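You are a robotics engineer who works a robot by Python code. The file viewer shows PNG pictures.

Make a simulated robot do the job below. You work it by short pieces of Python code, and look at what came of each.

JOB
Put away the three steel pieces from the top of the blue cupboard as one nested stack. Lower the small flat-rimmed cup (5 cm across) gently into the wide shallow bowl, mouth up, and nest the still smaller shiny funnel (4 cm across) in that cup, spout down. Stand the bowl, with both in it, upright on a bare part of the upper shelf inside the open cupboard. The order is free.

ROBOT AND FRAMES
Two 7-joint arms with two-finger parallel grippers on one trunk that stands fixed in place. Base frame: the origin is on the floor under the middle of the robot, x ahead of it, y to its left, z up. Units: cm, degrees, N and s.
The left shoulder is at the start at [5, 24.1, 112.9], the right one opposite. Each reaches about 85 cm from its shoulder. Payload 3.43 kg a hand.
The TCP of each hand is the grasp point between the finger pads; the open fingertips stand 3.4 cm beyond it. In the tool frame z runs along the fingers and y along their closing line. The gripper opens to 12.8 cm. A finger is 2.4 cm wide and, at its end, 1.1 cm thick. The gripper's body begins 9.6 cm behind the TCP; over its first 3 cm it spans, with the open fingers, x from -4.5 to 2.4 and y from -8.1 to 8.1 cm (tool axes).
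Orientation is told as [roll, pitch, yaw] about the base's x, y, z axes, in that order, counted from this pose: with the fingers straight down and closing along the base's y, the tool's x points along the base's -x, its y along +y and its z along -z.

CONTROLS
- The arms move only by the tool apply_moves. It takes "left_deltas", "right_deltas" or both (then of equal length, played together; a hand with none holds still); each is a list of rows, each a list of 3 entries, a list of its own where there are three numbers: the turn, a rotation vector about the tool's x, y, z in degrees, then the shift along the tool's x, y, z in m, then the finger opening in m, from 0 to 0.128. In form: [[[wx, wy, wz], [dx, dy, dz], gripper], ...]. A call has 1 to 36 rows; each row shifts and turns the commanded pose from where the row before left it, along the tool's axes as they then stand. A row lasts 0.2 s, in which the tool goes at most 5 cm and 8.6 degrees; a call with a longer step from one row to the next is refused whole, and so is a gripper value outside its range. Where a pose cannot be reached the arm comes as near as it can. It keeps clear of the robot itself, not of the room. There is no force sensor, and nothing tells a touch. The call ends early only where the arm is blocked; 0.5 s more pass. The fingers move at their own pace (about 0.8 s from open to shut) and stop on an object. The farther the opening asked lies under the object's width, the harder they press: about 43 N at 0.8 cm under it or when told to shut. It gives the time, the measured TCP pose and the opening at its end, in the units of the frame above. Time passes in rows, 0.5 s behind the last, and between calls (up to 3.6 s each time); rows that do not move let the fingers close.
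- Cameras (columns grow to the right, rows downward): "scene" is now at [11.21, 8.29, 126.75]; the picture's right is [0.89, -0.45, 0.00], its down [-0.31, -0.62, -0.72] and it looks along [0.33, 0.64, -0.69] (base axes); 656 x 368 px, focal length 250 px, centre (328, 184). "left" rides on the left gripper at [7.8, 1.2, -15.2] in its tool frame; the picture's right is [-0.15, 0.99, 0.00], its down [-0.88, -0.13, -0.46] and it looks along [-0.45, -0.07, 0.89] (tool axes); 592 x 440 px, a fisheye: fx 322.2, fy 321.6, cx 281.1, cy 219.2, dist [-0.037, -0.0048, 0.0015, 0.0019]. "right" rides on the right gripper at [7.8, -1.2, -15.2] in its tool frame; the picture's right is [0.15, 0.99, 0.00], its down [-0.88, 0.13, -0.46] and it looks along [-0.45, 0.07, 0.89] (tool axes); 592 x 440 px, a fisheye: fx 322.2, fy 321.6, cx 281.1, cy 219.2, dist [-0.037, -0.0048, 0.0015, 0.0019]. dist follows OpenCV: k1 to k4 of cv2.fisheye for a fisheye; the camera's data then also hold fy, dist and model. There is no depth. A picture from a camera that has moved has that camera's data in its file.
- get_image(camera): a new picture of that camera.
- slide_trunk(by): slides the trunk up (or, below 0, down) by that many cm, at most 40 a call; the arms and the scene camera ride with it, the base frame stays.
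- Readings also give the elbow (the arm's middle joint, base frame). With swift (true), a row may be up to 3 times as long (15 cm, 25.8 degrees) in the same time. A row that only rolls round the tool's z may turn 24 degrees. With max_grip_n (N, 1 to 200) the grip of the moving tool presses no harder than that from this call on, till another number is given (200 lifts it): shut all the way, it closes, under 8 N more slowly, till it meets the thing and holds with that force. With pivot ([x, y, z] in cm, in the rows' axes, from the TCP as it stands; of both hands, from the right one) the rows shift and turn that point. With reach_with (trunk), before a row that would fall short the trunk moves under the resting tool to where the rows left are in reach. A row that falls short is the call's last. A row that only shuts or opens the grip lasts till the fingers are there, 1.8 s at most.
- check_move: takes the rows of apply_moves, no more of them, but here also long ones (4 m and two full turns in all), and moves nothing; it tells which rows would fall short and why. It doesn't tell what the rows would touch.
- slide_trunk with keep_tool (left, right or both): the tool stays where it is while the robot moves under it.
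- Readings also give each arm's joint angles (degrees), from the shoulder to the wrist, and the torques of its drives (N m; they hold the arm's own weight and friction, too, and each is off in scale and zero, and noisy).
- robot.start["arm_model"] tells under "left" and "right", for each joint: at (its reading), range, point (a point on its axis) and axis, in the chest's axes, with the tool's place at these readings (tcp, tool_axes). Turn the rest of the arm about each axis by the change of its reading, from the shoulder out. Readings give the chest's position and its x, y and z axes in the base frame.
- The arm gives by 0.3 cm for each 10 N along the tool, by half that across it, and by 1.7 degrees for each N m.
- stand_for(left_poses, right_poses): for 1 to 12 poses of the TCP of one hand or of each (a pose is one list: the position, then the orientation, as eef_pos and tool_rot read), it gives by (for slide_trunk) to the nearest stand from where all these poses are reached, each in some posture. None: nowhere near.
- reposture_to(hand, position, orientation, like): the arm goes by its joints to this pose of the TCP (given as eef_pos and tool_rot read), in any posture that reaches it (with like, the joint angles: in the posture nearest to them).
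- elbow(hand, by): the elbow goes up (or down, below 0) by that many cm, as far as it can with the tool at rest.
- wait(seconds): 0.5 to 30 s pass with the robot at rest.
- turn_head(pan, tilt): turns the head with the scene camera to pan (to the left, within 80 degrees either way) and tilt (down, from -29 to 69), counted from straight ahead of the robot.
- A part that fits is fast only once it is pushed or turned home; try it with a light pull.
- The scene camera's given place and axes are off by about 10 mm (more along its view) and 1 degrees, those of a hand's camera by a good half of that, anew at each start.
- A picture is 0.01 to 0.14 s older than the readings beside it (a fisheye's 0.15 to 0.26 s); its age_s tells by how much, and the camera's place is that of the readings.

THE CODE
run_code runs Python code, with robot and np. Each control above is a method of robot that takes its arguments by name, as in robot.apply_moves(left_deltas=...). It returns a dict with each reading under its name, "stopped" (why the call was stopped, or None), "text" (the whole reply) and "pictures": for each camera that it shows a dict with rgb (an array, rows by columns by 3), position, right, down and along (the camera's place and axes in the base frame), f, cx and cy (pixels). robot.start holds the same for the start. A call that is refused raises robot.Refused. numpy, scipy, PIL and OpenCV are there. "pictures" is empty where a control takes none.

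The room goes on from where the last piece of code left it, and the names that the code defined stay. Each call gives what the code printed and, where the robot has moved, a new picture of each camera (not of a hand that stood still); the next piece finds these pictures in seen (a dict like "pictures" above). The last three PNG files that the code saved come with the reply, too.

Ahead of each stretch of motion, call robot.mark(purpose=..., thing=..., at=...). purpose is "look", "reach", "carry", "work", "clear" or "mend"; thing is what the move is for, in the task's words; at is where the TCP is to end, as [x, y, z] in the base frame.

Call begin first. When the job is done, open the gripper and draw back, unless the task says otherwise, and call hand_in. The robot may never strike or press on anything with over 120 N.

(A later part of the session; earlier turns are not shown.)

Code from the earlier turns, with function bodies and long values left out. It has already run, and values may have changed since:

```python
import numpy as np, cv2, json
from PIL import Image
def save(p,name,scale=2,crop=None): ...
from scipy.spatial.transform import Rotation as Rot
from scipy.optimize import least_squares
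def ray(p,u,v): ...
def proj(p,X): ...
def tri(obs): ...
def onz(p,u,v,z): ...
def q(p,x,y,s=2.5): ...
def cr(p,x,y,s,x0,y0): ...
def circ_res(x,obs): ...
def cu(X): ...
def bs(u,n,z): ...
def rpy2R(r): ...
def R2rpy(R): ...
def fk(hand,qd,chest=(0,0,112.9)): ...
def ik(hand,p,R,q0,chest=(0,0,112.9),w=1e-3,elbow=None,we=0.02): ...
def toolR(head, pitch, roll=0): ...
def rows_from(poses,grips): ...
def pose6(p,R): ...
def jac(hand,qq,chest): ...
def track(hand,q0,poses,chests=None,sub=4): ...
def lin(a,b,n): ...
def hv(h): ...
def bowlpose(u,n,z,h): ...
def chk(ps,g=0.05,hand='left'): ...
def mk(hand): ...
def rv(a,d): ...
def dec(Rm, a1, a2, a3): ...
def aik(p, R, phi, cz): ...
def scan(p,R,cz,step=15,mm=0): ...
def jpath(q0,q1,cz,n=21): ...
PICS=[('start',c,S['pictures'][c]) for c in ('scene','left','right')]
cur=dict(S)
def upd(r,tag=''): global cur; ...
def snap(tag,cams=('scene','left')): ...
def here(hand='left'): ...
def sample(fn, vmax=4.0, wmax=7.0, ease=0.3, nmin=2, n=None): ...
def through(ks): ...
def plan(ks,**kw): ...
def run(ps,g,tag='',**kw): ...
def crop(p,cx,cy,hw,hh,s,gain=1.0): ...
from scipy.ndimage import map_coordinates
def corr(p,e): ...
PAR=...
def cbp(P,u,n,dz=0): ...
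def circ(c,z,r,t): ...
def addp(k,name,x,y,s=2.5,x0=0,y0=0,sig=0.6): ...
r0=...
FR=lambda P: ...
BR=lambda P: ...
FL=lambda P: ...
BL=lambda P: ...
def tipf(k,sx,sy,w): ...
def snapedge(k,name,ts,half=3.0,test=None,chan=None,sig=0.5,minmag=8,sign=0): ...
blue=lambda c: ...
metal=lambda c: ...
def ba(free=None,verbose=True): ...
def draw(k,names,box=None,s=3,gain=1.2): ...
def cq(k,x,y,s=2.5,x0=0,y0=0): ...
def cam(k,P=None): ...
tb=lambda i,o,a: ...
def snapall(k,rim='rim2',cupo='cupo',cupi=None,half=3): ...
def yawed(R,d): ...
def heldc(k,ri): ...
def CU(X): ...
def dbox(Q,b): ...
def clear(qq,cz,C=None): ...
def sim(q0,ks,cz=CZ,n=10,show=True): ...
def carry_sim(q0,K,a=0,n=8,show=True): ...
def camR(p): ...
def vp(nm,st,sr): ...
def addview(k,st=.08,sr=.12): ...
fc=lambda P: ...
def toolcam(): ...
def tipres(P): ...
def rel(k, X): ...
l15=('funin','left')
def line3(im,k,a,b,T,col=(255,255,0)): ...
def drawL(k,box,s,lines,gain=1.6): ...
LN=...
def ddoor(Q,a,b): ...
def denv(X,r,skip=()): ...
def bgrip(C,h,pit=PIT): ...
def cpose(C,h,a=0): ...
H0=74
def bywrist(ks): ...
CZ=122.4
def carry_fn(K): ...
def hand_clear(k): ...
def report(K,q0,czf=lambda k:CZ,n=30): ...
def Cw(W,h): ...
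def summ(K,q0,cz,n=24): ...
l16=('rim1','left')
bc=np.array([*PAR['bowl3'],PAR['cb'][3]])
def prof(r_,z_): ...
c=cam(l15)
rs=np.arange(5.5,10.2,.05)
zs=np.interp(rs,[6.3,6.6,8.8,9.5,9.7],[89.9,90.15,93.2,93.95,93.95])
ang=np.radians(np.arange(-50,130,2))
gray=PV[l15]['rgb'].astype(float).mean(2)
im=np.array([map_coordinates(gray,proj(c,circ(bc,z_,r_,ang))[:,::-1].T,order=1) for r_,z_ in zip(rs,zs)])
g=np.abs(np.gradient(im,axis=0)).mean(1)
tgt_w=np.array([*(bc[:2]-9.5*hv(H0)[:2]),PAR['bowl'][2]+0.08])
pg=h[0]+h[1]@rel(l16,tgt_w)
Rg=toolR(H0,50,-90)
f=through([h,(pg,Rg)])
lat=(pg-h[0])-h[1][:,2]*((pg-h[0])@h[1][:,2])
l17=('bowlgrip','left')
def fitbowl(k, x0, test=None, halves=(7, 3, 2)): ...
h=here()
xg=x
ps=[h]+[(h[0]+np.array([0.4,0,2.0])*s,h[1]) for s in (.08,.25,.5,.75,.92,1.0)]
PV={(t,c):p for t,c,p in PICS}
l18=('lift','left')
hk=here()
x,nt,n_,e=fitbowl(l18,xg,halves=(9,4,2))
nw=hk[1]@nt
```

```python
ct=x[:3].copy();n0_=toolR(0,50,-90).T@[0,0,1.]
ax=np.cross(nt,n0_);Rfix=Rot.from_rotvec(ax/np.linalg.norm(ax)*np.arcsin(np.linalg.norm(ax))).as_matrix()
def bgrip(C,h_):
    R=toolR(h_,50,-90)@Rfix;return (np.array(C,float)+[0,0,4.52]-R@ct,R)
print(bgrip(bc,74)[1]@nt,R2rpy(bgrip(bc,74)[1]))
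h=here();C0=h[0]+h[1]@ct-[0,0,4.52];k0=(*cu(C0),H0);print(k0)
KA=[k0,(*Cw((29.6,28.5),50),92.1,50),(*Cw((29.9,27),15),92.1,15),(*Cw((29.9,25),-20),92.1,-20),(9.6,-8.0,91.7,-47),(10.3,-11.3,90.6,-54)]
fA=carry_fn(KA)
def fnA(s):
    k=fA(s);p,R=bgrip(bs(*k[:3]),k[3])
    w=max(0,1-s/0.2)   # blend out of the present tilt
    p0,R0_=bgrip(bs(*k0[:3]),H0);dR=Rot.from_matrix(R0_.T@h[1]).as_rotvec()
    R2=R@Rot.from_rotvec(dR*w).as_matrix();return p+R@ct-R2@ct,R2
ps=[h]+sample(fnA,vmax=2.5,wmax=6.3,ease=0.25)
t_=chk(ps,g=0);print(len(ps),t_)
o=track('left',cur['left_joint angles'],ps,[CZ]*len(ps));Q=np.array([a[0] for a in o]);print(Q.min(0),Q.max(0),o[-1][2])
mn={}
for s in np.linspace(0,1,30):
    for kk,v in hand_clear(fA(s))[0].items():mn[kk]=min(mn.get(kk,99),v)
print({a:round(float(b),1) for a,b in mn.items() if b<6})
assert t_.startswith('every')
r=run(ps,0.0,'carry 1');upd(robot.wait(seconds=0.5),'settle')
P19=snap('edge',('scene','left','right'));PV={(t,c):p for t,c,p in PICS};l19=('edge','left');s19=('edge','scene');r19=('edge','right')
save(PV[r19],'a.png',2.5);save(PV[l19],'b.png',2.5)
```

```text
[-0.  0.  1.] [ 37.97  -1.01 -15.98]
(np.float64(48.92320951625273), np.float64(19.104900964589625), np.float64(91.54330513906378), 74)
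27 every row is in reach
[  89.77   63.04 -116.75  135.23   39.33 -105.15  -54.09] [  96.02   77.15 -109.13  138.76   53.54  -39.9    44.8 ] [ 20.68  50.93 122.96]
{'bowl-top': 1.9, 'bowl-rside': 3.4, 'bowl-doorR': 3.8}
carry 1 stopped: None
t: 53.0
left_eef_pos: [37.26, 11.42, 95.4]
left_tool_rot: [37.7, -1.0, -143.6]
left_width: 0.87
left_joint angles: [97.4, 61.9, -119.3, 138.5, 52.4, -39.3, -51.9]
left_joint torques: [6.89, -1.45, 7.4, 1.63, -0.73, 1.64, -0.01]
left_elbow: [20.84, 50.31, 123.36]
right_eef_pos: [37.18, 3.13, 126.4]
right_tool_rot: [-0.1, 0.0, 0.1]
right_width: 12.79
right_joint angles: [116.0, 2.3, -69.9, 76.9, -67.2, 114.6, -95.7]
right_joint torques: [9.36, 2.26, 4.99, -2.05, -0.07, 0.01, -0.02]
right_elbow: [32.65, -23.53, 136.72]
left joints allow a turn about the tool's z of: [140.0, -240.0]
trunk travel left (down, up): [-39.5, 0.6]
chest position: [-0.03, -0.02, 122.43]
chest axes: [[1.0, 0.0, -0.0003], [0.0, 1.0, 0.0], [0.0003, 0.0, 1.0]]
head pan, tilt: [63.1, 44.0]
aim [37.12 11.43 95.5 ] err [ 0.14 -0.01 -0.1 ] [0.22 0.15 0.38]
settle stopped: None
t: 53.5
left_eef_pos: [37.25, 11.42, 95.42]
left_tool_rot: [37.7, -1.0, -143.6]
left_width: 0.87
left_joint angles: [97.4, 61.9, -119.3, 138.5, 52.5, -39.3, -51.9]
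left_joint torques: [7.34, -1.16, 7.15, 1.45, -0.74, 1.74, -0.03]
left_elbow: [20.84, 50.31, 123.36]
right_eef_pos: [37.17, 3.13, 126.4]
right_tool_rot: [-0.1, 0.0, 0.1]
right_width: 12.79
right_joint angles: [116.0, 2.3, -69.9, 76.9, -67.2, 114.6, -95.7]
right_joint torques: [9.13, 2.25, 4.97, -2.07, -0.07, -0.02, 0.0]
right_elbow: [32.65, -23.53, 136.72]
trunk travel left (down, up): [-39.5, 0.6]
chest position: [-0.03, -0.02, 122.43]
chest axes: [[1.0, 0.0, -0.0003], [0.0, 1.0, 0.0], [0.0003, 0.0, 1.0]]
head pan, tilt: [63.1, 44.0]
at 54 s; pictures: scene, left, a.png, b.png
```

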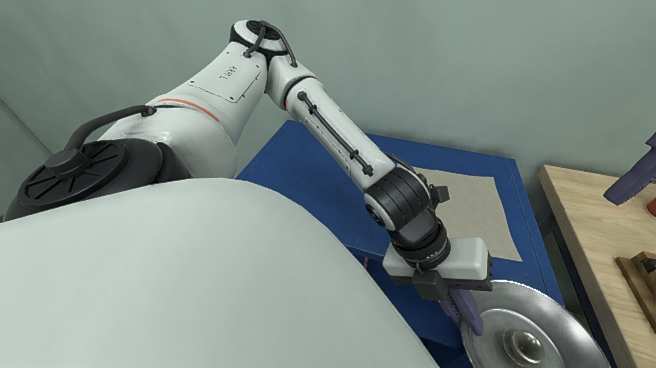

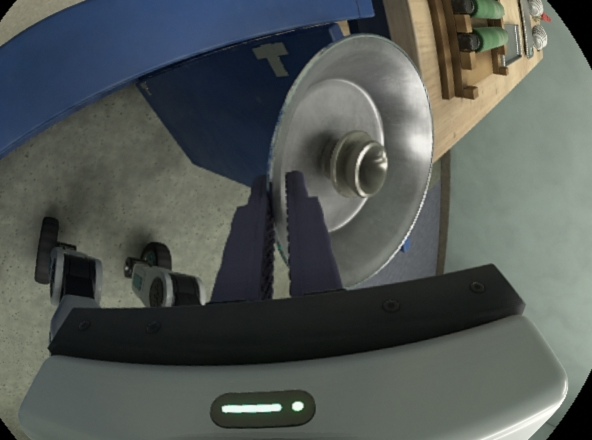

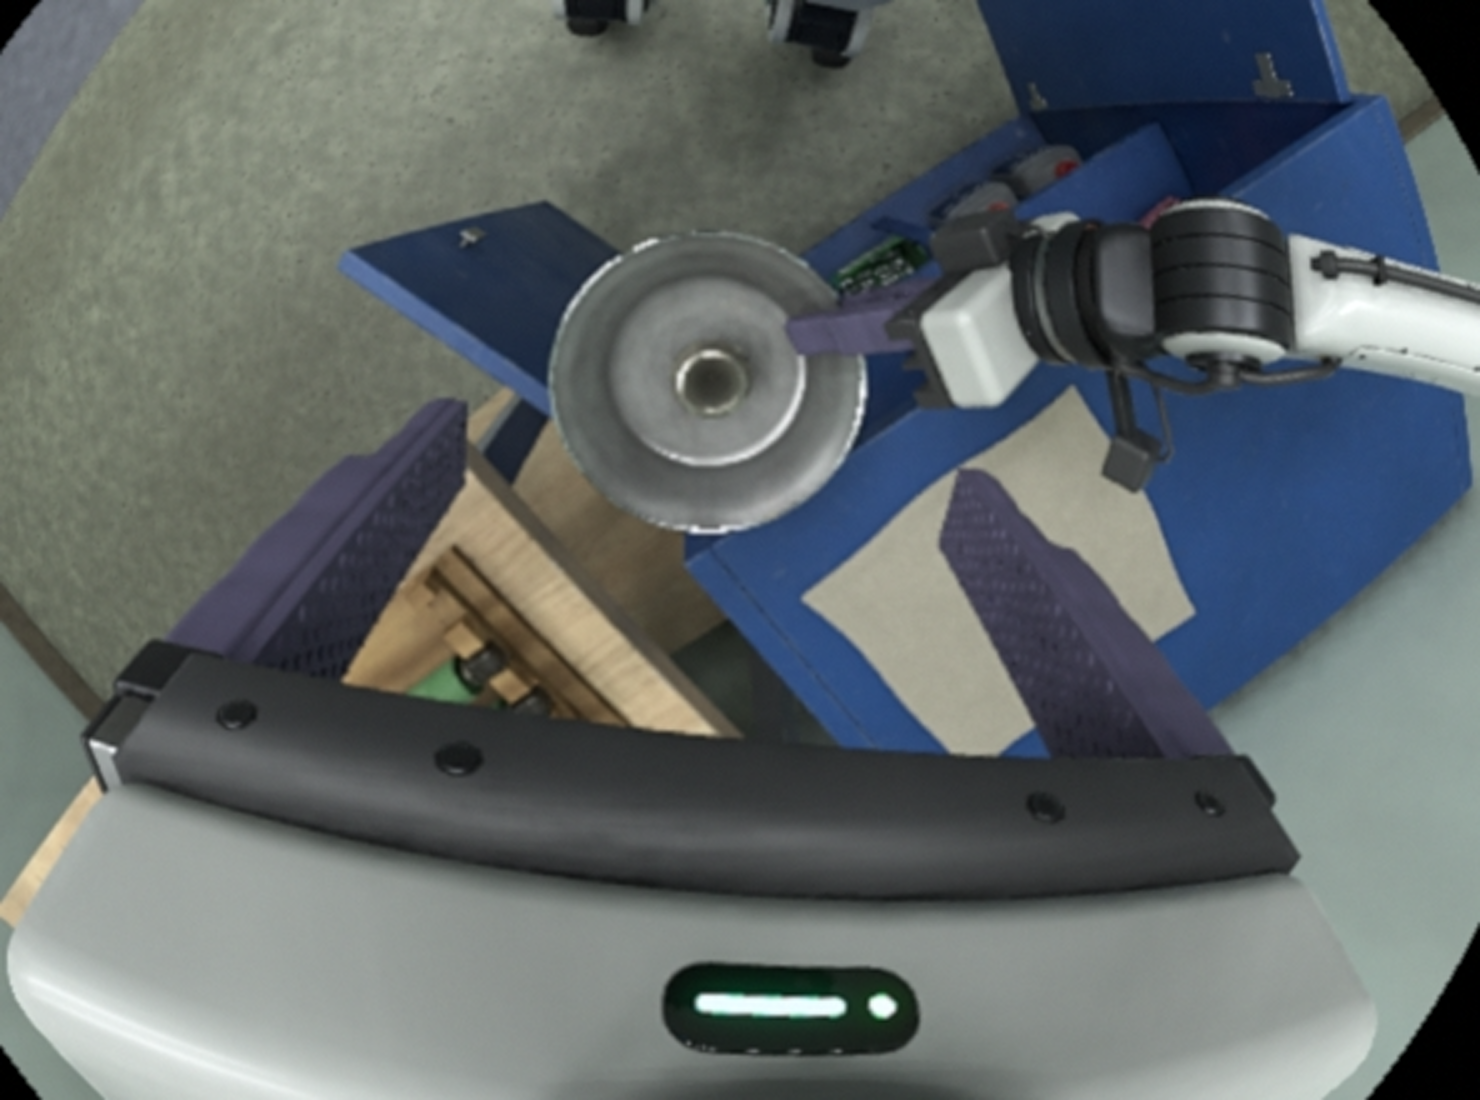

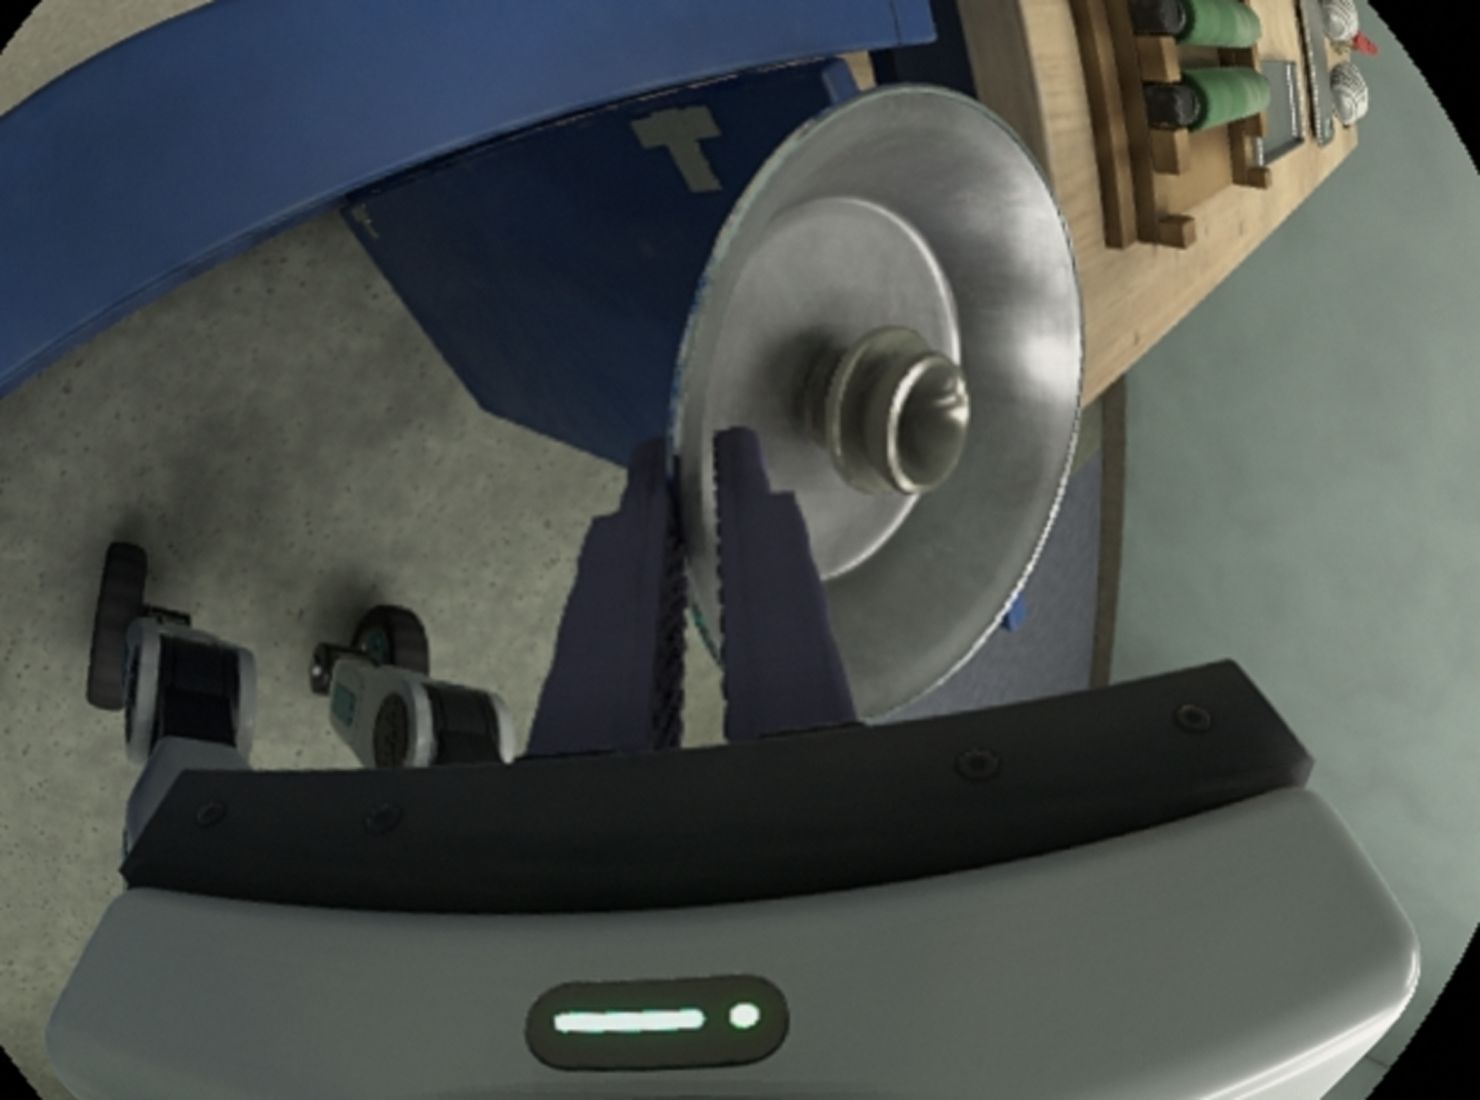

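```python
print('knee L',tri([cq(l19,188,690),cq(r0,820,60)]),'knee R',tri([cq(l19,450,722),cq(r0,588,30)]))
h=here();C0=h[0]+h[1]@ct-[0,0,4.52];kc=(*cu(C0),-54);print(np.round(kc,1))
KB=[kc,(12.2,-12.9,87,-55),(14.5,-13.4,82.5,-52),(15.2,-14,75,-45),(16,-13.2,65,-38),(17,-8,57,-22),(17.2,0,54.5,2)]
KC=[(17.2,0,54.5,2),(17.3,7,53.8,21),(17.8,14.5,53,35)]
fB=carry_fn(KB+KC[1:]);mn={}
for s in np.linspace(0,1,80):
    for kk,v in hand_clear(fB(s))[0].items():
        if v<mn.get(kk,(99,))[0]:mn[kk]=(round(float(v),1),np.round(fB(s)).tolist())
print({a:b for a,b in mn.items() if b[0]<6})
for phi in (95,85,78,72,66,60,52):
    s=[s for s in aik(*h,phi,CZ) if s[0][5]<0 and s[0][1]<90 and abs(s[0][2])<147 and -66<s[0][0]][0];print(phi,np.round(s[0]),s[2],clear(s[0],CZ)['up'])
    qq=summ(KB,s[0],CZ,24);qq=summ(KC,qq,CZ,8)
```

```text
knee L (array([15.07, 13.15, 56.03]), [2.57, 2.57]) knee R (array([14.42, -9.39, 53.11]), [2.35, 2.35])
[ 10.2 -11.2  90.5 -54. ]
{'cam-top': (3.2, [15.0, -14.0, 73.0, -43.0]), 'cam-post': (4.5, [18.0, 14.0, 53.0, 34.0]), 'bowl-top': (3.3, [13.0, -13.0, 86.0, -55.0]), 'bowl-rside': (5.0, [17.0, -0.0, 55.0, 2.0]), 'bowl-shelf': (5.4, [18.0, 14.0, 53.0, 35.0]), 'bowl-pink': (5.6, [18.0, 14.0, 53.0, 35.0]), 'bowl-doorR': (2.9, [14.0, -13.0, 84.0, -53.0])}
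95 [  83.   65. -103.  139.   55.  -45.  -59.] [ 19.92  51.27 120.14] (23.5, 'top')
    [ 18  32 -86  84 -22 -53  12] E [55. -7. 96.] err 0.0 margin (4.0, 4) {'up-top': 2.8, 'fore-top': 2.3}
    [ 26  15 -72  54  -9 -57  19] E [46. -9. 95.] err 0.0 margin (38.5, 2) {'up-top': 2.8, 'fore-top': 2.6}
85 [ 61.  65. -80. 139.  57. -53. -66.] [ 18.33  51.33 115.56] (19.0, 'top')
    [  5  29 -66  84 -27 -49  -1] E [ 58. -12.  95.] err 0.0 margin (4.0, 4) {'up-top': 4.3, 'fore-top': 3.8}
    [ 18  12 -53  54 -21 -55   9] E [ 47. -13.  94.] err 0.0 margin (34.5, 2) {'up-top': 6.0, 'fore-top': 4.9}
78 [ 48.  63. -65. 139.  57. -59. -70.] [ 17.22  50.86 112.39] (15.8, 'top')
    [ -4  24 -50  84 -29 -44 -14] E [ 60. -16.  93.] err 0.0 margin (4.0, 4) {'up-top': 5.5, 'fore-top': 5.1, 'up-doorL': 5.8, 'fore-doorL': 5.8}
    [ 12   6 -38  54 -30 -52   0] E [ 47. -16.  93.] err 0.0 margin (29.2, 2) {'up-doorL': 9.0, 'fore-doorL': 9.0, 'up-top': 9.4, 'fore-top': 6.6}
72 [ 38.  60. -54. 139.  57. -63. -74.] [ 16.27  50.15 109.74] (13.1, 'top')
    [-11  17 -38  84 -30 -39 -26] E [ 60. -21.  93.] err 0.0 margin (4.0, 4) {'up-top': 6.3, 'fore-top': 6.0, 'up-doorL': 4.9, 'fore-doorL': 4.9}
    [  9   0 -24  54 -39 -48  -7] E [ 46. -19.  92.] err 0.0 margin (23.4, 2) {'up-doorL': 9.5, 'fore-doorL': 9.5, 'fore-top': 7.7, 'up-top': 12.3}
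66 [ 30.  56. -44. 139.  56. -68. -77.] [ 15.34  49.14 107.17] (10.6, 'top')
    [-16  10 -27  84 -29 -35 -39] E [ 59. -25.  92.] err 0.0 margin (4.0, 4) {'up-top': 7.1, 'fore-top': 7.0, 'up-doorL': 4.5, 'fore-doorL': 4.5}
    [  7  -6 -11  54 -47 -43 -15] E [ 44. -22.  92.] err 0.0 margin (17.0, 2) {'up-doorL': 11.1, 'fore-doorL': 11.1, 'fore-top': 8.2, 'up-top': 15.1}
60 [ 24.  52. -37. 139.  55. -73. -80.] [ 14.44  47.85 104.72] (8.1, 'top')
    [-19   3 -18  84 -27 -31 -51] E [ 58. -28.  92.] err 0.0 margin (4.0, 4) {'up-top': 7.5, 'fore-top': 7.5, 'up-doorL': 4.2, 'fore-doorL': 4.2}
    [  7 -12   2  54 -55 -38 -21] E [ 43. -24.  93.] err 0.0 margin (10.4, 2) {'up-doorL': 13.2, 'fore-doorL': 13.2, 'fore-post': 13.6, 'fore-top': 8.4, 'up-top': 17.4}
52 [ 17.  46. -29. 139.  54. -79. -85.] [ 13.31  45.72 101.68] (5.3, 'top')
    [-20  -4  -9  84 -23 -28 -66] E [ 56. -32.  93.] err 0.0 margin (4.0, 4) {'up-top': 5.5, 'fore-top': 5.5, 'up-doorL': 4.1, 'fore-doorL': 4.1}
    [  8 -20  18  54 -64 -31 -29] E [ 40. -26.  94.] err 0.0 margin (1.2, 2) {'up-doorL': 16.2, 'fore-post': 13.6, 'fore-top': 8.6, 'up-top': 19.8}
at 54 s; pictures: none, as the robot has not moved
```

```python
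robot.mark(purpose='carry',thing='wide shallow bowl',at=[float(v) for v in bgrip(bs(17.8,14.5,47.6),35)[0]])
upd(robot.elbow(hand='left',by=-12),'elbow')
h=here();C0=h[0]+h[1]@ct-[0,0,4.52];kc=(*cu(C0),-54);print(np.round(kc,1),h[1]@nt)
KB[0]=kc
qq=summ(KB,cur['left_joint angles'],cur['chest position'][2],24);qq=summ(KC,qq,cur['chest position'][2],8)
```

```text
elbow stopped: None
t: 56.0
left_eef_pos: [37.26, 11.41, 95.42]
left_tool_rot: [37.7, -1.0, -143.5]
left_width: 0.87
left_joint angles: [96.9, 62.0, -118.7, 138.5, 52.6, -39.6, -52.1]
left_joint torques: [7.07, -0.97, 7.12, 1.49, -0.75, 1.75, -0.04]
left_elbow: [21.34, 50.8, 123.3]
right_eef_pos: [37.17, 3.13, 126.4]
right_tool_rot: [-0.1, 0.0, 0.1]
right_width: 12.79
right_joint angles: [116.0, 2.3, -69.9, 76.9, -67.2, 114.6, -95.7]
right_joint torques: [9.26, 2.22, 4.87, -2.11, -0.06, 0.02, -0.02]
right_elbow: [32.65, -23.53, 136.72]
trunk travel left (down, up): [-39.6, 0.5]
chest position: [-0.03, -0.02, 122.43]
chest axes: [[1.0, 0.0, -0.0003], [0.0, 1.0, 0.0], [0.0003, 0.0, 1.0]]
head pan, tilt: [63.1, 44.0]
[ 10.2 -11.1  90.5 -54. ] [ 0. -0.  1.]
    [ 24  32 -96  84 -20 -55  19] E [53. -5. 97.] err 0.0 margin (4.0, 4) {'up-top': 2.4, 'fore-top': 1.7}
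    [ 30  16 -82  54  -4 -58  24] E [45. -8. 96.] err 0.0 margin (39.3, 2) {'up-top': 2.3, 'fore-top': 1.7}
at 56 s; pictures: scene
```

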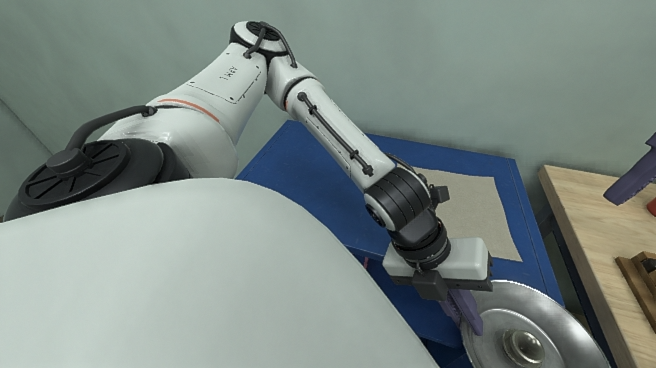

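```python
KB1=[kc,(12.2,-12.9,87,-55),(14.6,-13.4,82.5,-52),(15.2,-14,75,-45),(15.7,-13.9,68.5,-41)]
qq=report(KB1,cur['left_joint angles'],n=10)
fB1=carry_fn(KB1)
p0,R0_=bgrip(bs(*kc[:3]),-54);dR=Rot.from_matrix(R0_.T@h[1]).as_rotvec()
def fnB(s):
    k=fB1(s);p,R=bgrip(bs(*k[:3]),k[3]);R2=R@Rot.from_rotvec(dR).as_matrix();return p+R@ct-R2@ct,R2
ps=[h]+sample(fnB,vmax=2.0,wmax=5,ease=0.25)
t_=chk(ps,g=0);print(len(ps),t_);assert t_.startswith('every')
r=run(ps,0.0,'carry 2');upd(robot.wait(seconds=0.5),'settle')
P20=snap('down1',('scene','left','right'));PV={(t,c):p for t,c,p in PICS};l20=('down1','left');s20=('down1','scene');r20=('down1','right')
save(PV[r20],'a.png',2.5);Image.fromarray(drawL(l20,(296,220,296,220),2.5,LN,1.3)).save('b.png')
print(cu(np.array(cur['left_elbow'])),clear(np.array(cur['left_joint angles']),cur['chest position'][2]))
```

```text
[ 10.2 -11.1  90.5 -54. ] [  97   62 -119  138   53  -39  -53] 0.0 E [ 59.   7. 123.] W [ 29.  23. 114.] [('bowl-doorR', 3.7), ('bowl-top', 4.2)]
[ 11.3 -12.3  88.6 -54.9] [  93   63 -120  139   47  -38  -51] 0.0 E [ 59.   7. 122.] W [ 28.  24. 112.] [('bowl-doorR', 3.3), ('bowl-top', 4.2)]
[ 12.4 -13.   86.7 -55. ] [  89   64 -121  140   40  -38  -49] 0.0 E [ 60.   6. 121.] W [ 27.  24. 110.] [('bowl-doorR', 3.0), ('bowl-top', 3.5)]
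[ 13.7 -13.2  84.6 -53.8] [  83   65 -121  140   31  -38  -45] 0.0 E [ 60.   6. 120.] W [ 25.  24. 108.] [('bowl-doorR', 3.0), ('bowl-top', 3.4)]
[ 14.6 -13.4  82.5 -52. ] [  77   65 -120  140   22  -38  -40] 0.0 E [ 61.   6. 118.] W [ 24.  24. 106.] [('bowl-doorR', 3.3), ('bowl-top', 3.6)]
[ 14.9 -13.6  80.2 -50. ] [  70   64 -119  138   14  -40  -34] 0.0 E [ 60.   6. 116.] W [ 23.  24. 104.] [('bowl-doorR', 3.6), ('bowl-top', 4.5)]
[ 15.  -13.9  77.9 -47.6] [  63   61 -118  136    6  -42  -28] 0.0 E [ 59.   5. 114.] W [ 22.  23. 101.] [('bowl-doorR', 3.8), ('cam-top', 5.0)]
[ 15.2 -14.   75.6 -45.4] [  58   59 -116  133    0  -44  -23] 0.0 E [ 59.   5. 112.] W [21. 23. 99.] [('cam-top', 3.9), ('bowl-doorR', 4.0)]
[ 15.3 -14.   73.2 -43.7] [  53   57 -115  129   -5  -44  -19] 0.0 E [ 59.   4. 111.] W [20. 22. 97.] [('cam-top', 3.3), ('bowl-doorR', 4.2)]
[ 15.5 -14.   70.9 -42.3] [  49   55 -114  125  -10  -44  -16] 0.0 E [ 58.   4. 109.] W [20. 22. 94.] [('cam-top', 3.5), ('bowl-doorR', 4.3)]
[ 15.7 -13.9  68.5 -41. ] [  45   52 -114  121  -14  -44  -13] 0.0 E [ 58.   3. 107.] W [19. 22. 92.] [('cam-top', 3.8), ('bowl-doorR', 4.5)]
16 every row is in reach
carry 2 stopped: None
t: 59.4
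left_eef_pos: [29.76, 11.89, 73.37]
left_tool_rot: [37.5, -1.3, -130.9]
left_width: 0.87
left_joint angles: [45.4, 52.4, -113.6, 121.2, -12.5, -44.1, -13.2]
left_joint torques: [5.66, 3.98, 4.4, 4.8, -1.2, 0.41, -0.08]
left_elbow: [18.86, 47.62, 107.6]
right_eef_pos: [37.17, 3.14, 126.4]
right_tool_rot: [-0.1, 0.0, 0.1]
right_width: 12.79
right_joint angles: [116.1, 2.3, -69.8, 76.7, -67.2, 114.7, -95.8]
right_joint torques: [9.22, 2.26, 4.95, -2.12, -0.05, -0.02, 0.0]
right_elbow: [32.66, -23.69, 136.52]
left joints allow a turn about the tool's z of: [190.0, -310.0]
trunk travel left (down, up): [-39.6, 0.5]
chest position: [0.14, -0.0, 122.23]
chest axes: [[1.0, 0.0, -0.0003], [0.0, 1.0, -0.0001], [0.0003, 0.0001, 1.0]]
head pan, tilt: [63.1, 44.0]
aim [29.85 11.97 73.44] err [-0.09 -0.08 -0.07] [-0.1   0.35 -0.4 ]
settle stopped: None
t: 59.9
left_eef_pos: [29.64, 11.93, 73.39]
left_tool_rot: [37.7, -1.0, -130.8]
left_width: 0.87
left_joint angles: [44.8, 52.5, -113.5, 121.1, -13.6, -44.2, -12.8]
left_joint torques: [5.67, 3.85, 4.64, 4.61, -1.23, 0.5, -0.08]
left_elbow: [19.08, 47.66, 107.1]
right_eef_pos: [37.16, 3.14, 126.4]
right_tool_rot: [-0.1, 0.0, 0.1]
right_width: 12.79
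right_joint angles: [116.1, 2.3, -69.8, 76.7, -67.2, 114.7, -95.8]
right_joint torques: [9.3, 2.27, 4.87, -2.1, -0.06, -0.01, 0.0]
right_elbow: [32.66, -23.69, 136.52]
trunk travel left (down, up): [-39.6, 0.5]
chest position: [0.12, -0.0, 122.23]
chest axes: [[1.0, 0.0, -0.0001], [0.0, 1.0, -0.0001], [0.0001, 0.0001, 1.0]]
head pan, tilt: [63.1, 44.0]
[ 57.75   3.16 107.1 ] {'up': (10.6, 'top'), 'fore': (5.7, 'top'), 'wr': (8.9, 'top'), 'body': (11.7, 'top'), 'cam': (4.0, 'top')}
at 60 s; pictures: scene, left, a.png, b.png
```

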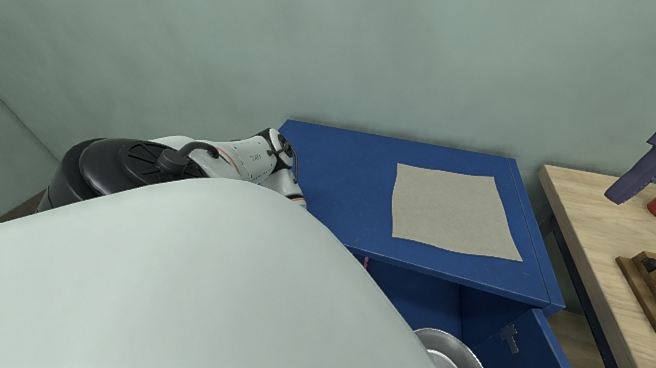

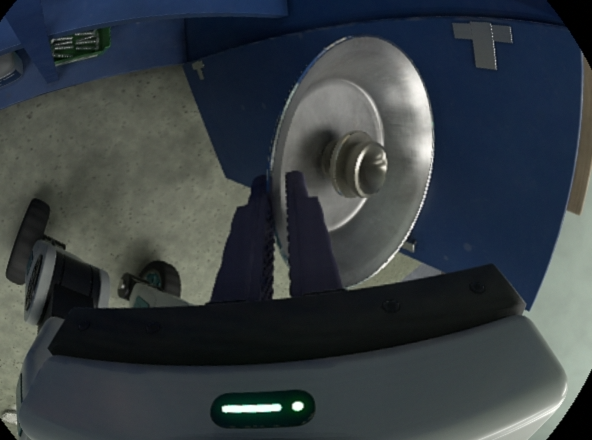

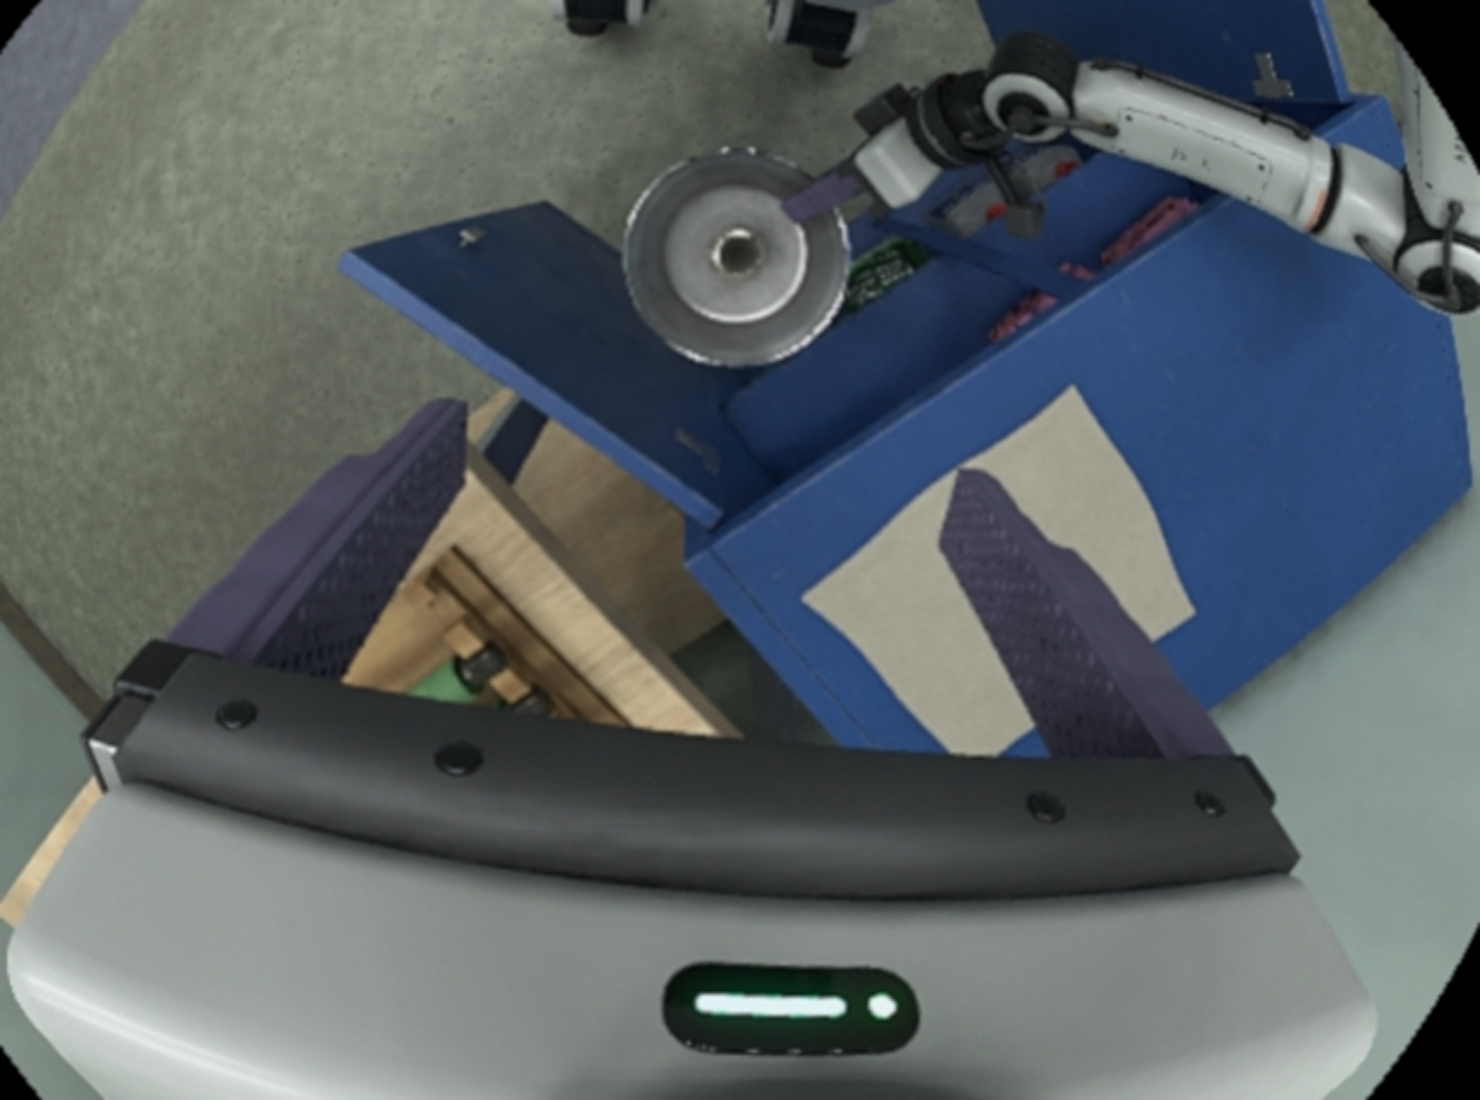

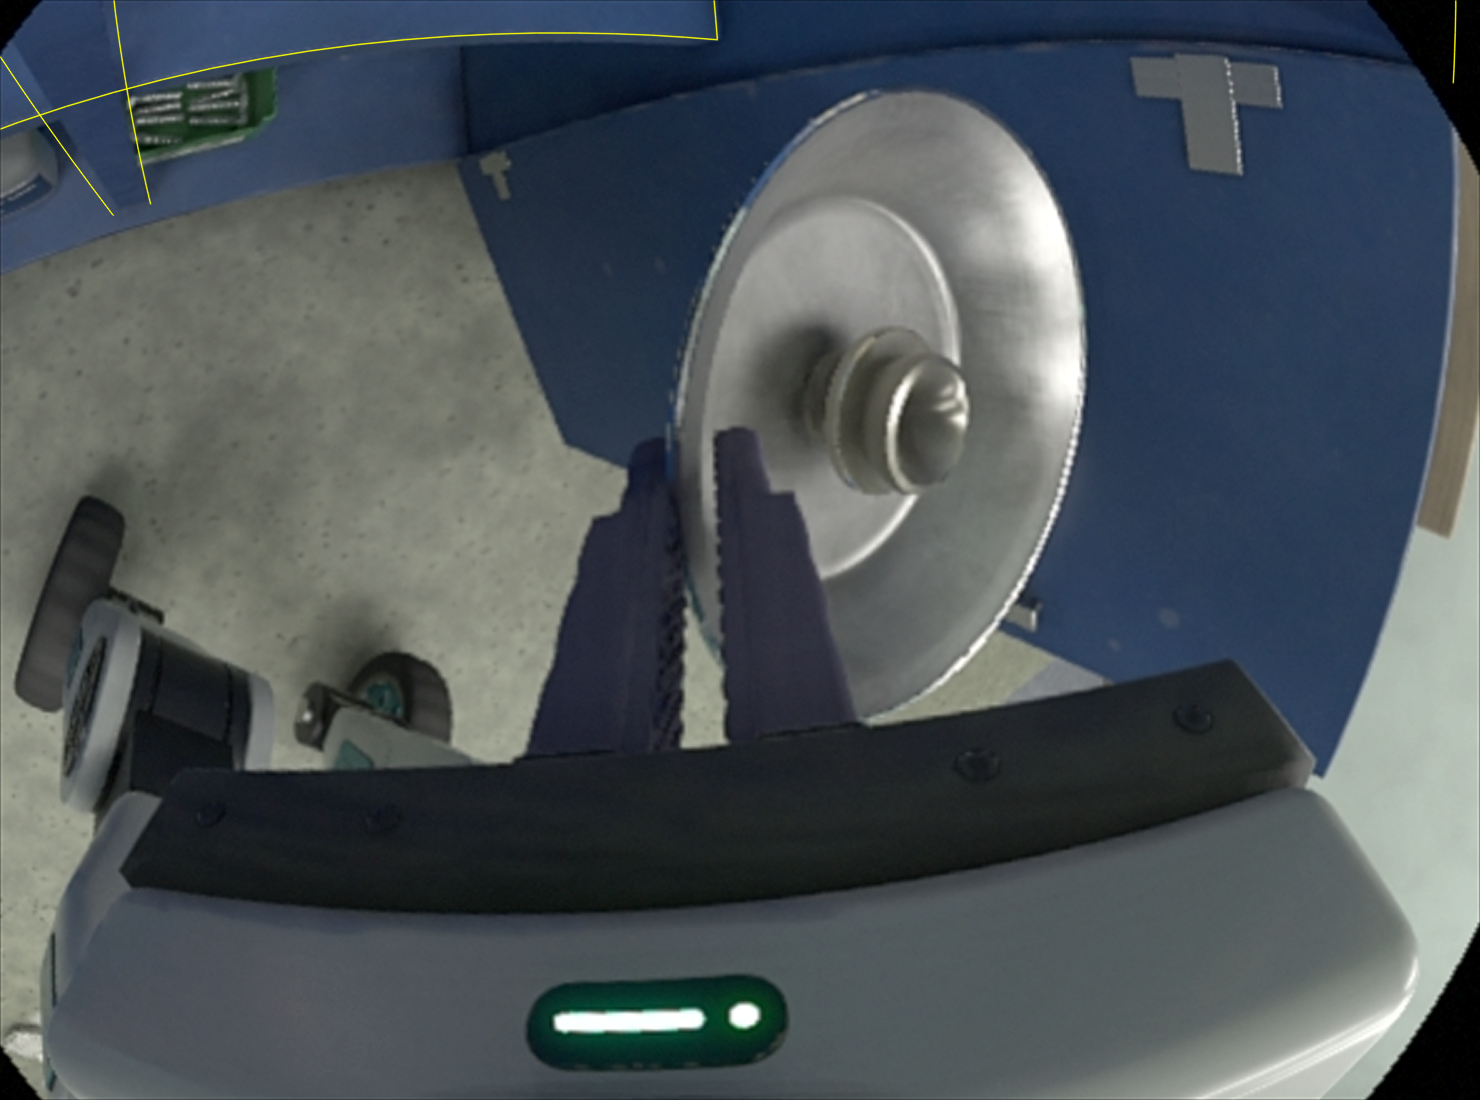

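```python
h=here();CZ=cur['chest position'][2];C0=h[0]+h[1]@ct-[0,0,4.52];kc=(*cu(C0),-41);print(np.round(kc,1))
KB2=[kc,(16.2,-12.6,63,-35),(17,-8,57,-22),(17.2,0,54.5,2)]
for phi in (105,95,85,78,72,66):
    s=[s for s in aik(*h,phi,CZ) if s[0][5]<0 and s[0][1]<90 and abs(s[0][2])<147 and -66<s[0][0]][0];print(phi,np.round(s[0]),s[2],clear(s[0],CZ)['fore'])
    qq=summ(KB2,s[0],CZ,14);qq=summ(KC,qq,CZ,8)
print('as it is');qq=summ(KB2,cur['left_joint angles'],CZ,14);qq=summ(KC,qq,CZ,8)
```

```text
[ 15.8 -14.1  68.5 -41. ]
105 [  57.   48. -128.  121.  -17.  -47.   -1.] [ 22.63  46.08 109.13] (6.1, 'top')
    [  34   30 -109   84  -16  -58   28] E [50. -3. 99.] err 0.0 margin (20.4, 3) {'up-top': 2.7, 'fore-top': 1.1}
    [ 36  17 -95  55   4 -58  31] E [44. -6. 98.] err 0.0 margin (39.8, 3) {'up-top': 2.4, 'fore-top': 0.7}
95 [  45.   52. -114.  121.  -13.  -45.  -13.] [ 18.85  47.55 107.26] (5.8, 'top')
    [ 25  32 -96  84 -20 -56  19] E [53. -5. 97.] err 0.0 margin (26.2, 4) {'up-top': 2.2, 'fore-top': 1.6}
    [ 30  17 -82  55  -4 -58  24] E [45. -8. 96.] err 0.0 margin (39.7, 2) {'up-top': 2.2, 'fore-top': 1.6}
85 [ 31.  55. -97. 121.  -9. -43. -25.] [ 14.87  48.27 105.37] (5.7, 'top')
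    [ 14  32 -79  84 -24 -52   8] E [57. -8. 96.] err 0.0 margin (26.2, 4) {'up-top': 3.1, 'fore-top': 2.7}
    [ 23  15 -66  55 -13 -57  16] E [ 46. -10.  95.] err 0.0 margin (37.7, 2) {'up-top': 3.5, 'fore-top': 3.4}
78 [ 21.  55. -85. 121.  -5. -42. -35.] [ 12.03  48.31 104.05] (5.7, 'top')
    [  5  29 -66  84 -26 -49  -2] E [ 58. -12.  94.] err 0.0 margin (26.2, 4) {'up-top': 4.2, 'fore-top': 3.8}
    [ 18  12 -53  55 -21 -55   9] E [ 47. -13.  93.] err 0.0 margin (34.7, 2) {'up-top': 5.9, 'fore-top': 4.9}
72 [ 12.  54. -75. 121.  -2. -42. -42.] [  9.6   48.04 102.95] (5.9, 'top')
    [ -2  26 -54  84 -28 -45 -11] E [ 59. -15.  94.] err 0.0 margin (26.2, 4) {'up-top': 5.1, 'fore-top': 4.7, 'up-doorL': 6.0, 'fore-doorL': 6.0}
    [ 14   8 -42  55 -28 -53   2] E [ 47. -15.  93.] err 0.0 margin (31.0, 2) {'up-doorL': 9.0, 'fore-doorL': 9.0, 'up-top': 8.5, 'fore-top': 6.2}
66 [  4.  52. -65. 121.   1. -42. -50.] [  7.2   47.49 101.89] (6.1, 'top')
    [ -8  20 -43  84 -29 -41 -21] E [ 60. -19.  93.] err 0.0 margin (26.2, 4) {'up-top': 5.9, 'fore-top': 5.6, 'up-doorL': 5.1, 'fore-doorL': 5.1}
    [ 10   3 -30  55 -35 -50  -4] E [ 47. -18.  92.] err 0.0 margin (26.3, 2) {'up-doorL': 9.0, 'fore-doorL': 9.0, 'up-top': 11.0, 'fore-top': 7.3}
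as it is
    [ 25  32 -96  84 -20 -56  19] E [54. -5. 97.] err 0.0 margin (26.2, 4) {'up-top': 2.2, 'fore-top': 1.6}
    [ 30  17 -82  55  -4 -58  24] E [45. -8. 96.] err 0.0 margin (39.7, 2) {'up-top': 2.2, 'fore-top': 1.6}
at 60 s; pictures: none, as the robot has not moved
```

```python
r=robot.elbow(hand='left',by=-4.5);upd(r,'elbow');print([k for k in r.keys()])
h=here();CZ=cur['chest position'][2];C0=h[0]+h[1]@ct-[0,0,4.52];kc=(*cu(C0),-41);print(np.round(kc,1),h[1]@nt)
KB2[0]=kc
qq=summ(KB2,cur['left_joint angles'],CZ,14);qq=summ(KC,qq,CZ,8)
```

```text
elbow stopped: None
t: 61.3
left_eef_pos: [29.83, 12.02, 73.38]
left_tool_rot: [37.8, -0.9, -130.9]
left_width: 0.87
left_joint angles: [14.7, 54.3, -78.1, 121.2, -3.2, -41.6, -40.1]
left_joint torques: [3.93, 4.04, 3.97, 5.54, -1.05, 1.39, 0.0]
left_elbow: [10.62, 47.98, 103.23]
right_eef_pos: [37.16, 3.14, 126.41]
right_tool_rot: [-0.1, 0.0, 0.1]
right_width: 12.79
right_joint angles: [116.1, 2.3, -69.8, 76.6, -67.1, 114.8, -95.8]
right_joint torques: [9.56, 1.91, 4.85, -2.04, -0.08, 0.02, 0.0]
right_elbow: [32.66, -23.69, 136.52]
trunk travel left (down, up): [-39.6, 0.5]
chest position: [0.12, -0.0, 122.2]
chest axes: [[1.0, 0.0, -0.0001], [0.0, 1.0, -0.0001], [0.0001, 0.0001, 1.0]]
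head pan, tilt: [63.1, 44.0]
['stopped', 'text', 't', 'left_eef_pos', 'left_tool_rot', 'left_width', 'left_joint angles', 'left_joint torques', 'left_elbow', 'right_eef_pos', 'right_tool_rot', 'right_width', 'right_joint angles', 'right_joint torques', 'right_elbow', 'trunk travel left (down, up)', 'chest position', 'chest axes', 'head pan, tilt', 'pictures']
[ 15.7 -13.9  68.5 -41. ] [ 0. -0.  1.]
    [  0  27 -58  84 -28 -46  -8] E [ 59. -14.  94.] err 0.0 margin (26.2, 4) {'up-top': 4.8, 'fore-top': 4.4}
    [ 15   9 -45  55 -25 -54   4] E [ 47. -14.  93.] err 0.0 margin (32.3, 2) {'up-top': 7.7, 'fore-top': 5.8}
at 61 s; pictures: scene
```

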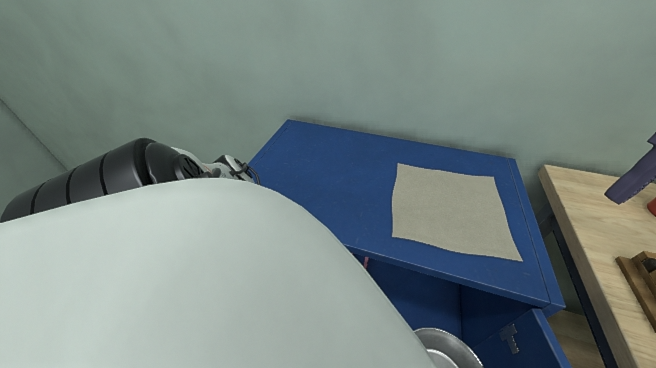

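```python
def carry_rows(K,**kw):
    h=here();f=carry_fn(K);p0,R0_=bgrip(bs(*K[0][:3]),K[0][3]);dR=Rot.from_matrix(R0_.T@h[1]).as_rotvec()
    def fn(s):
        k=f(s);p,R=bgrip(bs(*k[:3]),k[3]);R2=R@Rot.from_rotvec(dR*(1-s)).as_matrix();return p+R@ct-R2@ct,R2
    mn={}
    for s in np.linspace(0,1,40):
        for kk,v in hand_clear(f(s))[0].items():mn[kk]=min(mn.get(kk,99),v)
    print({a:round(float(b),1) for a,b in mn.items() if b<6})
    return [h]+sample(fn,**kw)
KB2=[kc,(16.2,-12.6,63,-35),(17,-8,57,-22),(17.2,1.5,54.3,6)]
ps=carry_rows(KB2,vmax=2.2,wmax=5.5,ease=0.25)
t_=chk(ps,g=0);print(len(ps),t_);assert t_.startswith('every')
r=run(ps,0.0,'carry 3');upd(robot.wait(seconds=0.5),'settle')
P21=snap('mouth',('scene','left','right'));PV={(t,c):p for t,c,p in PICS};l21=('mouth','left');s21=('mouth','scene');r21=('mouth','right')
save(PV[r21],'a.png',2.5);Image.fromarray(drawL(l21,(296,220,296,220),2.5,LN,1.5)).save('b.png')
print(cu(np.array(cur['left_elbow'])),clear(np.array(cur['left_joint angles']),cur['chest position'][2]))
```

```text
{'cam-top': 3.9, 'cam-post': 5.5, 'bowl-rside': 5.0, 'bowl-doorR': 3.0}
15 every row is in reach
carry 3 stopped: None
t: 64.4
left_eef_pos: [37.36, 16.89, 59.16]
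left_tool_rot: [37.8, -1.4, -83.9]
left_width: 0.87
left_joint angles: [0.0, 24.3, -55.3, 82.1, -27.5, -47.5, -7.3]
left_joint torques: [4.09, 1.42, 2.69, 4.95, -1.53, 0.32, 0.0]
left_elbow: [5.8, 35.14, 93.41]
right_eef_pos: [37.18, 3.15, 126.39]
right_tool_rot: [-0.1, 0.0, 0.1]
right_width: 12.79
right_joint angles: [116.1, 2.3, -69.8, 76.6, -67.2, 114.8, -95.8]
right_joint torques: [9.18, 2.25, 5.05, -2.14, -0.07, 0.0, 0.0]
right_elbow: [32.66, -23.69, 136.52]
left joints allow a turn about the tool's z of: [230.0, -90.0]
trunk travel left (down, up): [-39.6, 0.5]
chest position: [0.14, -0.0, 122.2]
chest axes: [[1.0, 0.0, -0.0004], [0.0, 1.0, -0.0001], [0.0004, 0.0001, 1.0]]
head pan, tilt: [63.1, 44.0]
aim [37.41 17.   59.2 ] err [-0.05 -0.11 -0.04] [-0.4   0.12  0.08]
settle stopped: None
t: 64.9
left_eef_pos: [37.22, 16.98, 59.12]
left_tool_rot: [37.8, -1.2, -84.0]
left_width: 0.87
left_joint angles: [-0.1, 24.2, -55.3, 81.9, -27.9, -47.4, -7.2]
left_joint torques: [3.78, 0.53, 2.58, 4.91, -1.47, 0.22, 0.0]
left_elbow: [6.13, 35.27, 93.47]
right_eef_pos: [37.17, 3.15, 126.4]
right_tool_rot: [-0.1, 0.0, 0.1]
right_width: 12.79
right_joint angles: [116.1, 2.3, -69.8, 76.6, -67.1, 114.8, -95.8]
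right_joint torques: [9.11, 2.37, 4.97, -2.1, -0.05, 0.01, -0.01]
right_elbow: [32.66, -23.69, 136.52]
trunk travel left (down, up): [-39.6, 0.5]
chest position: [0.14, -0.0, 122.2]
chest axes: [[1.0, 0.0, -0.0003], [0.0, 1.0, -0.0001], [0.0003, 0.0001, 1.0]]
head pan, tilt: [63.1, 44.0]
[ 58.15 -14.76  93.47] {'up': (8.2, 'top'), 'fore': (8.2, 'top'), 'wr': (11.3, 'post'), 'body': (11.4, 'post'), 'cam': (6.0, 'post')}
at 65 s; pictures: scene, left, a.png, b.png
```

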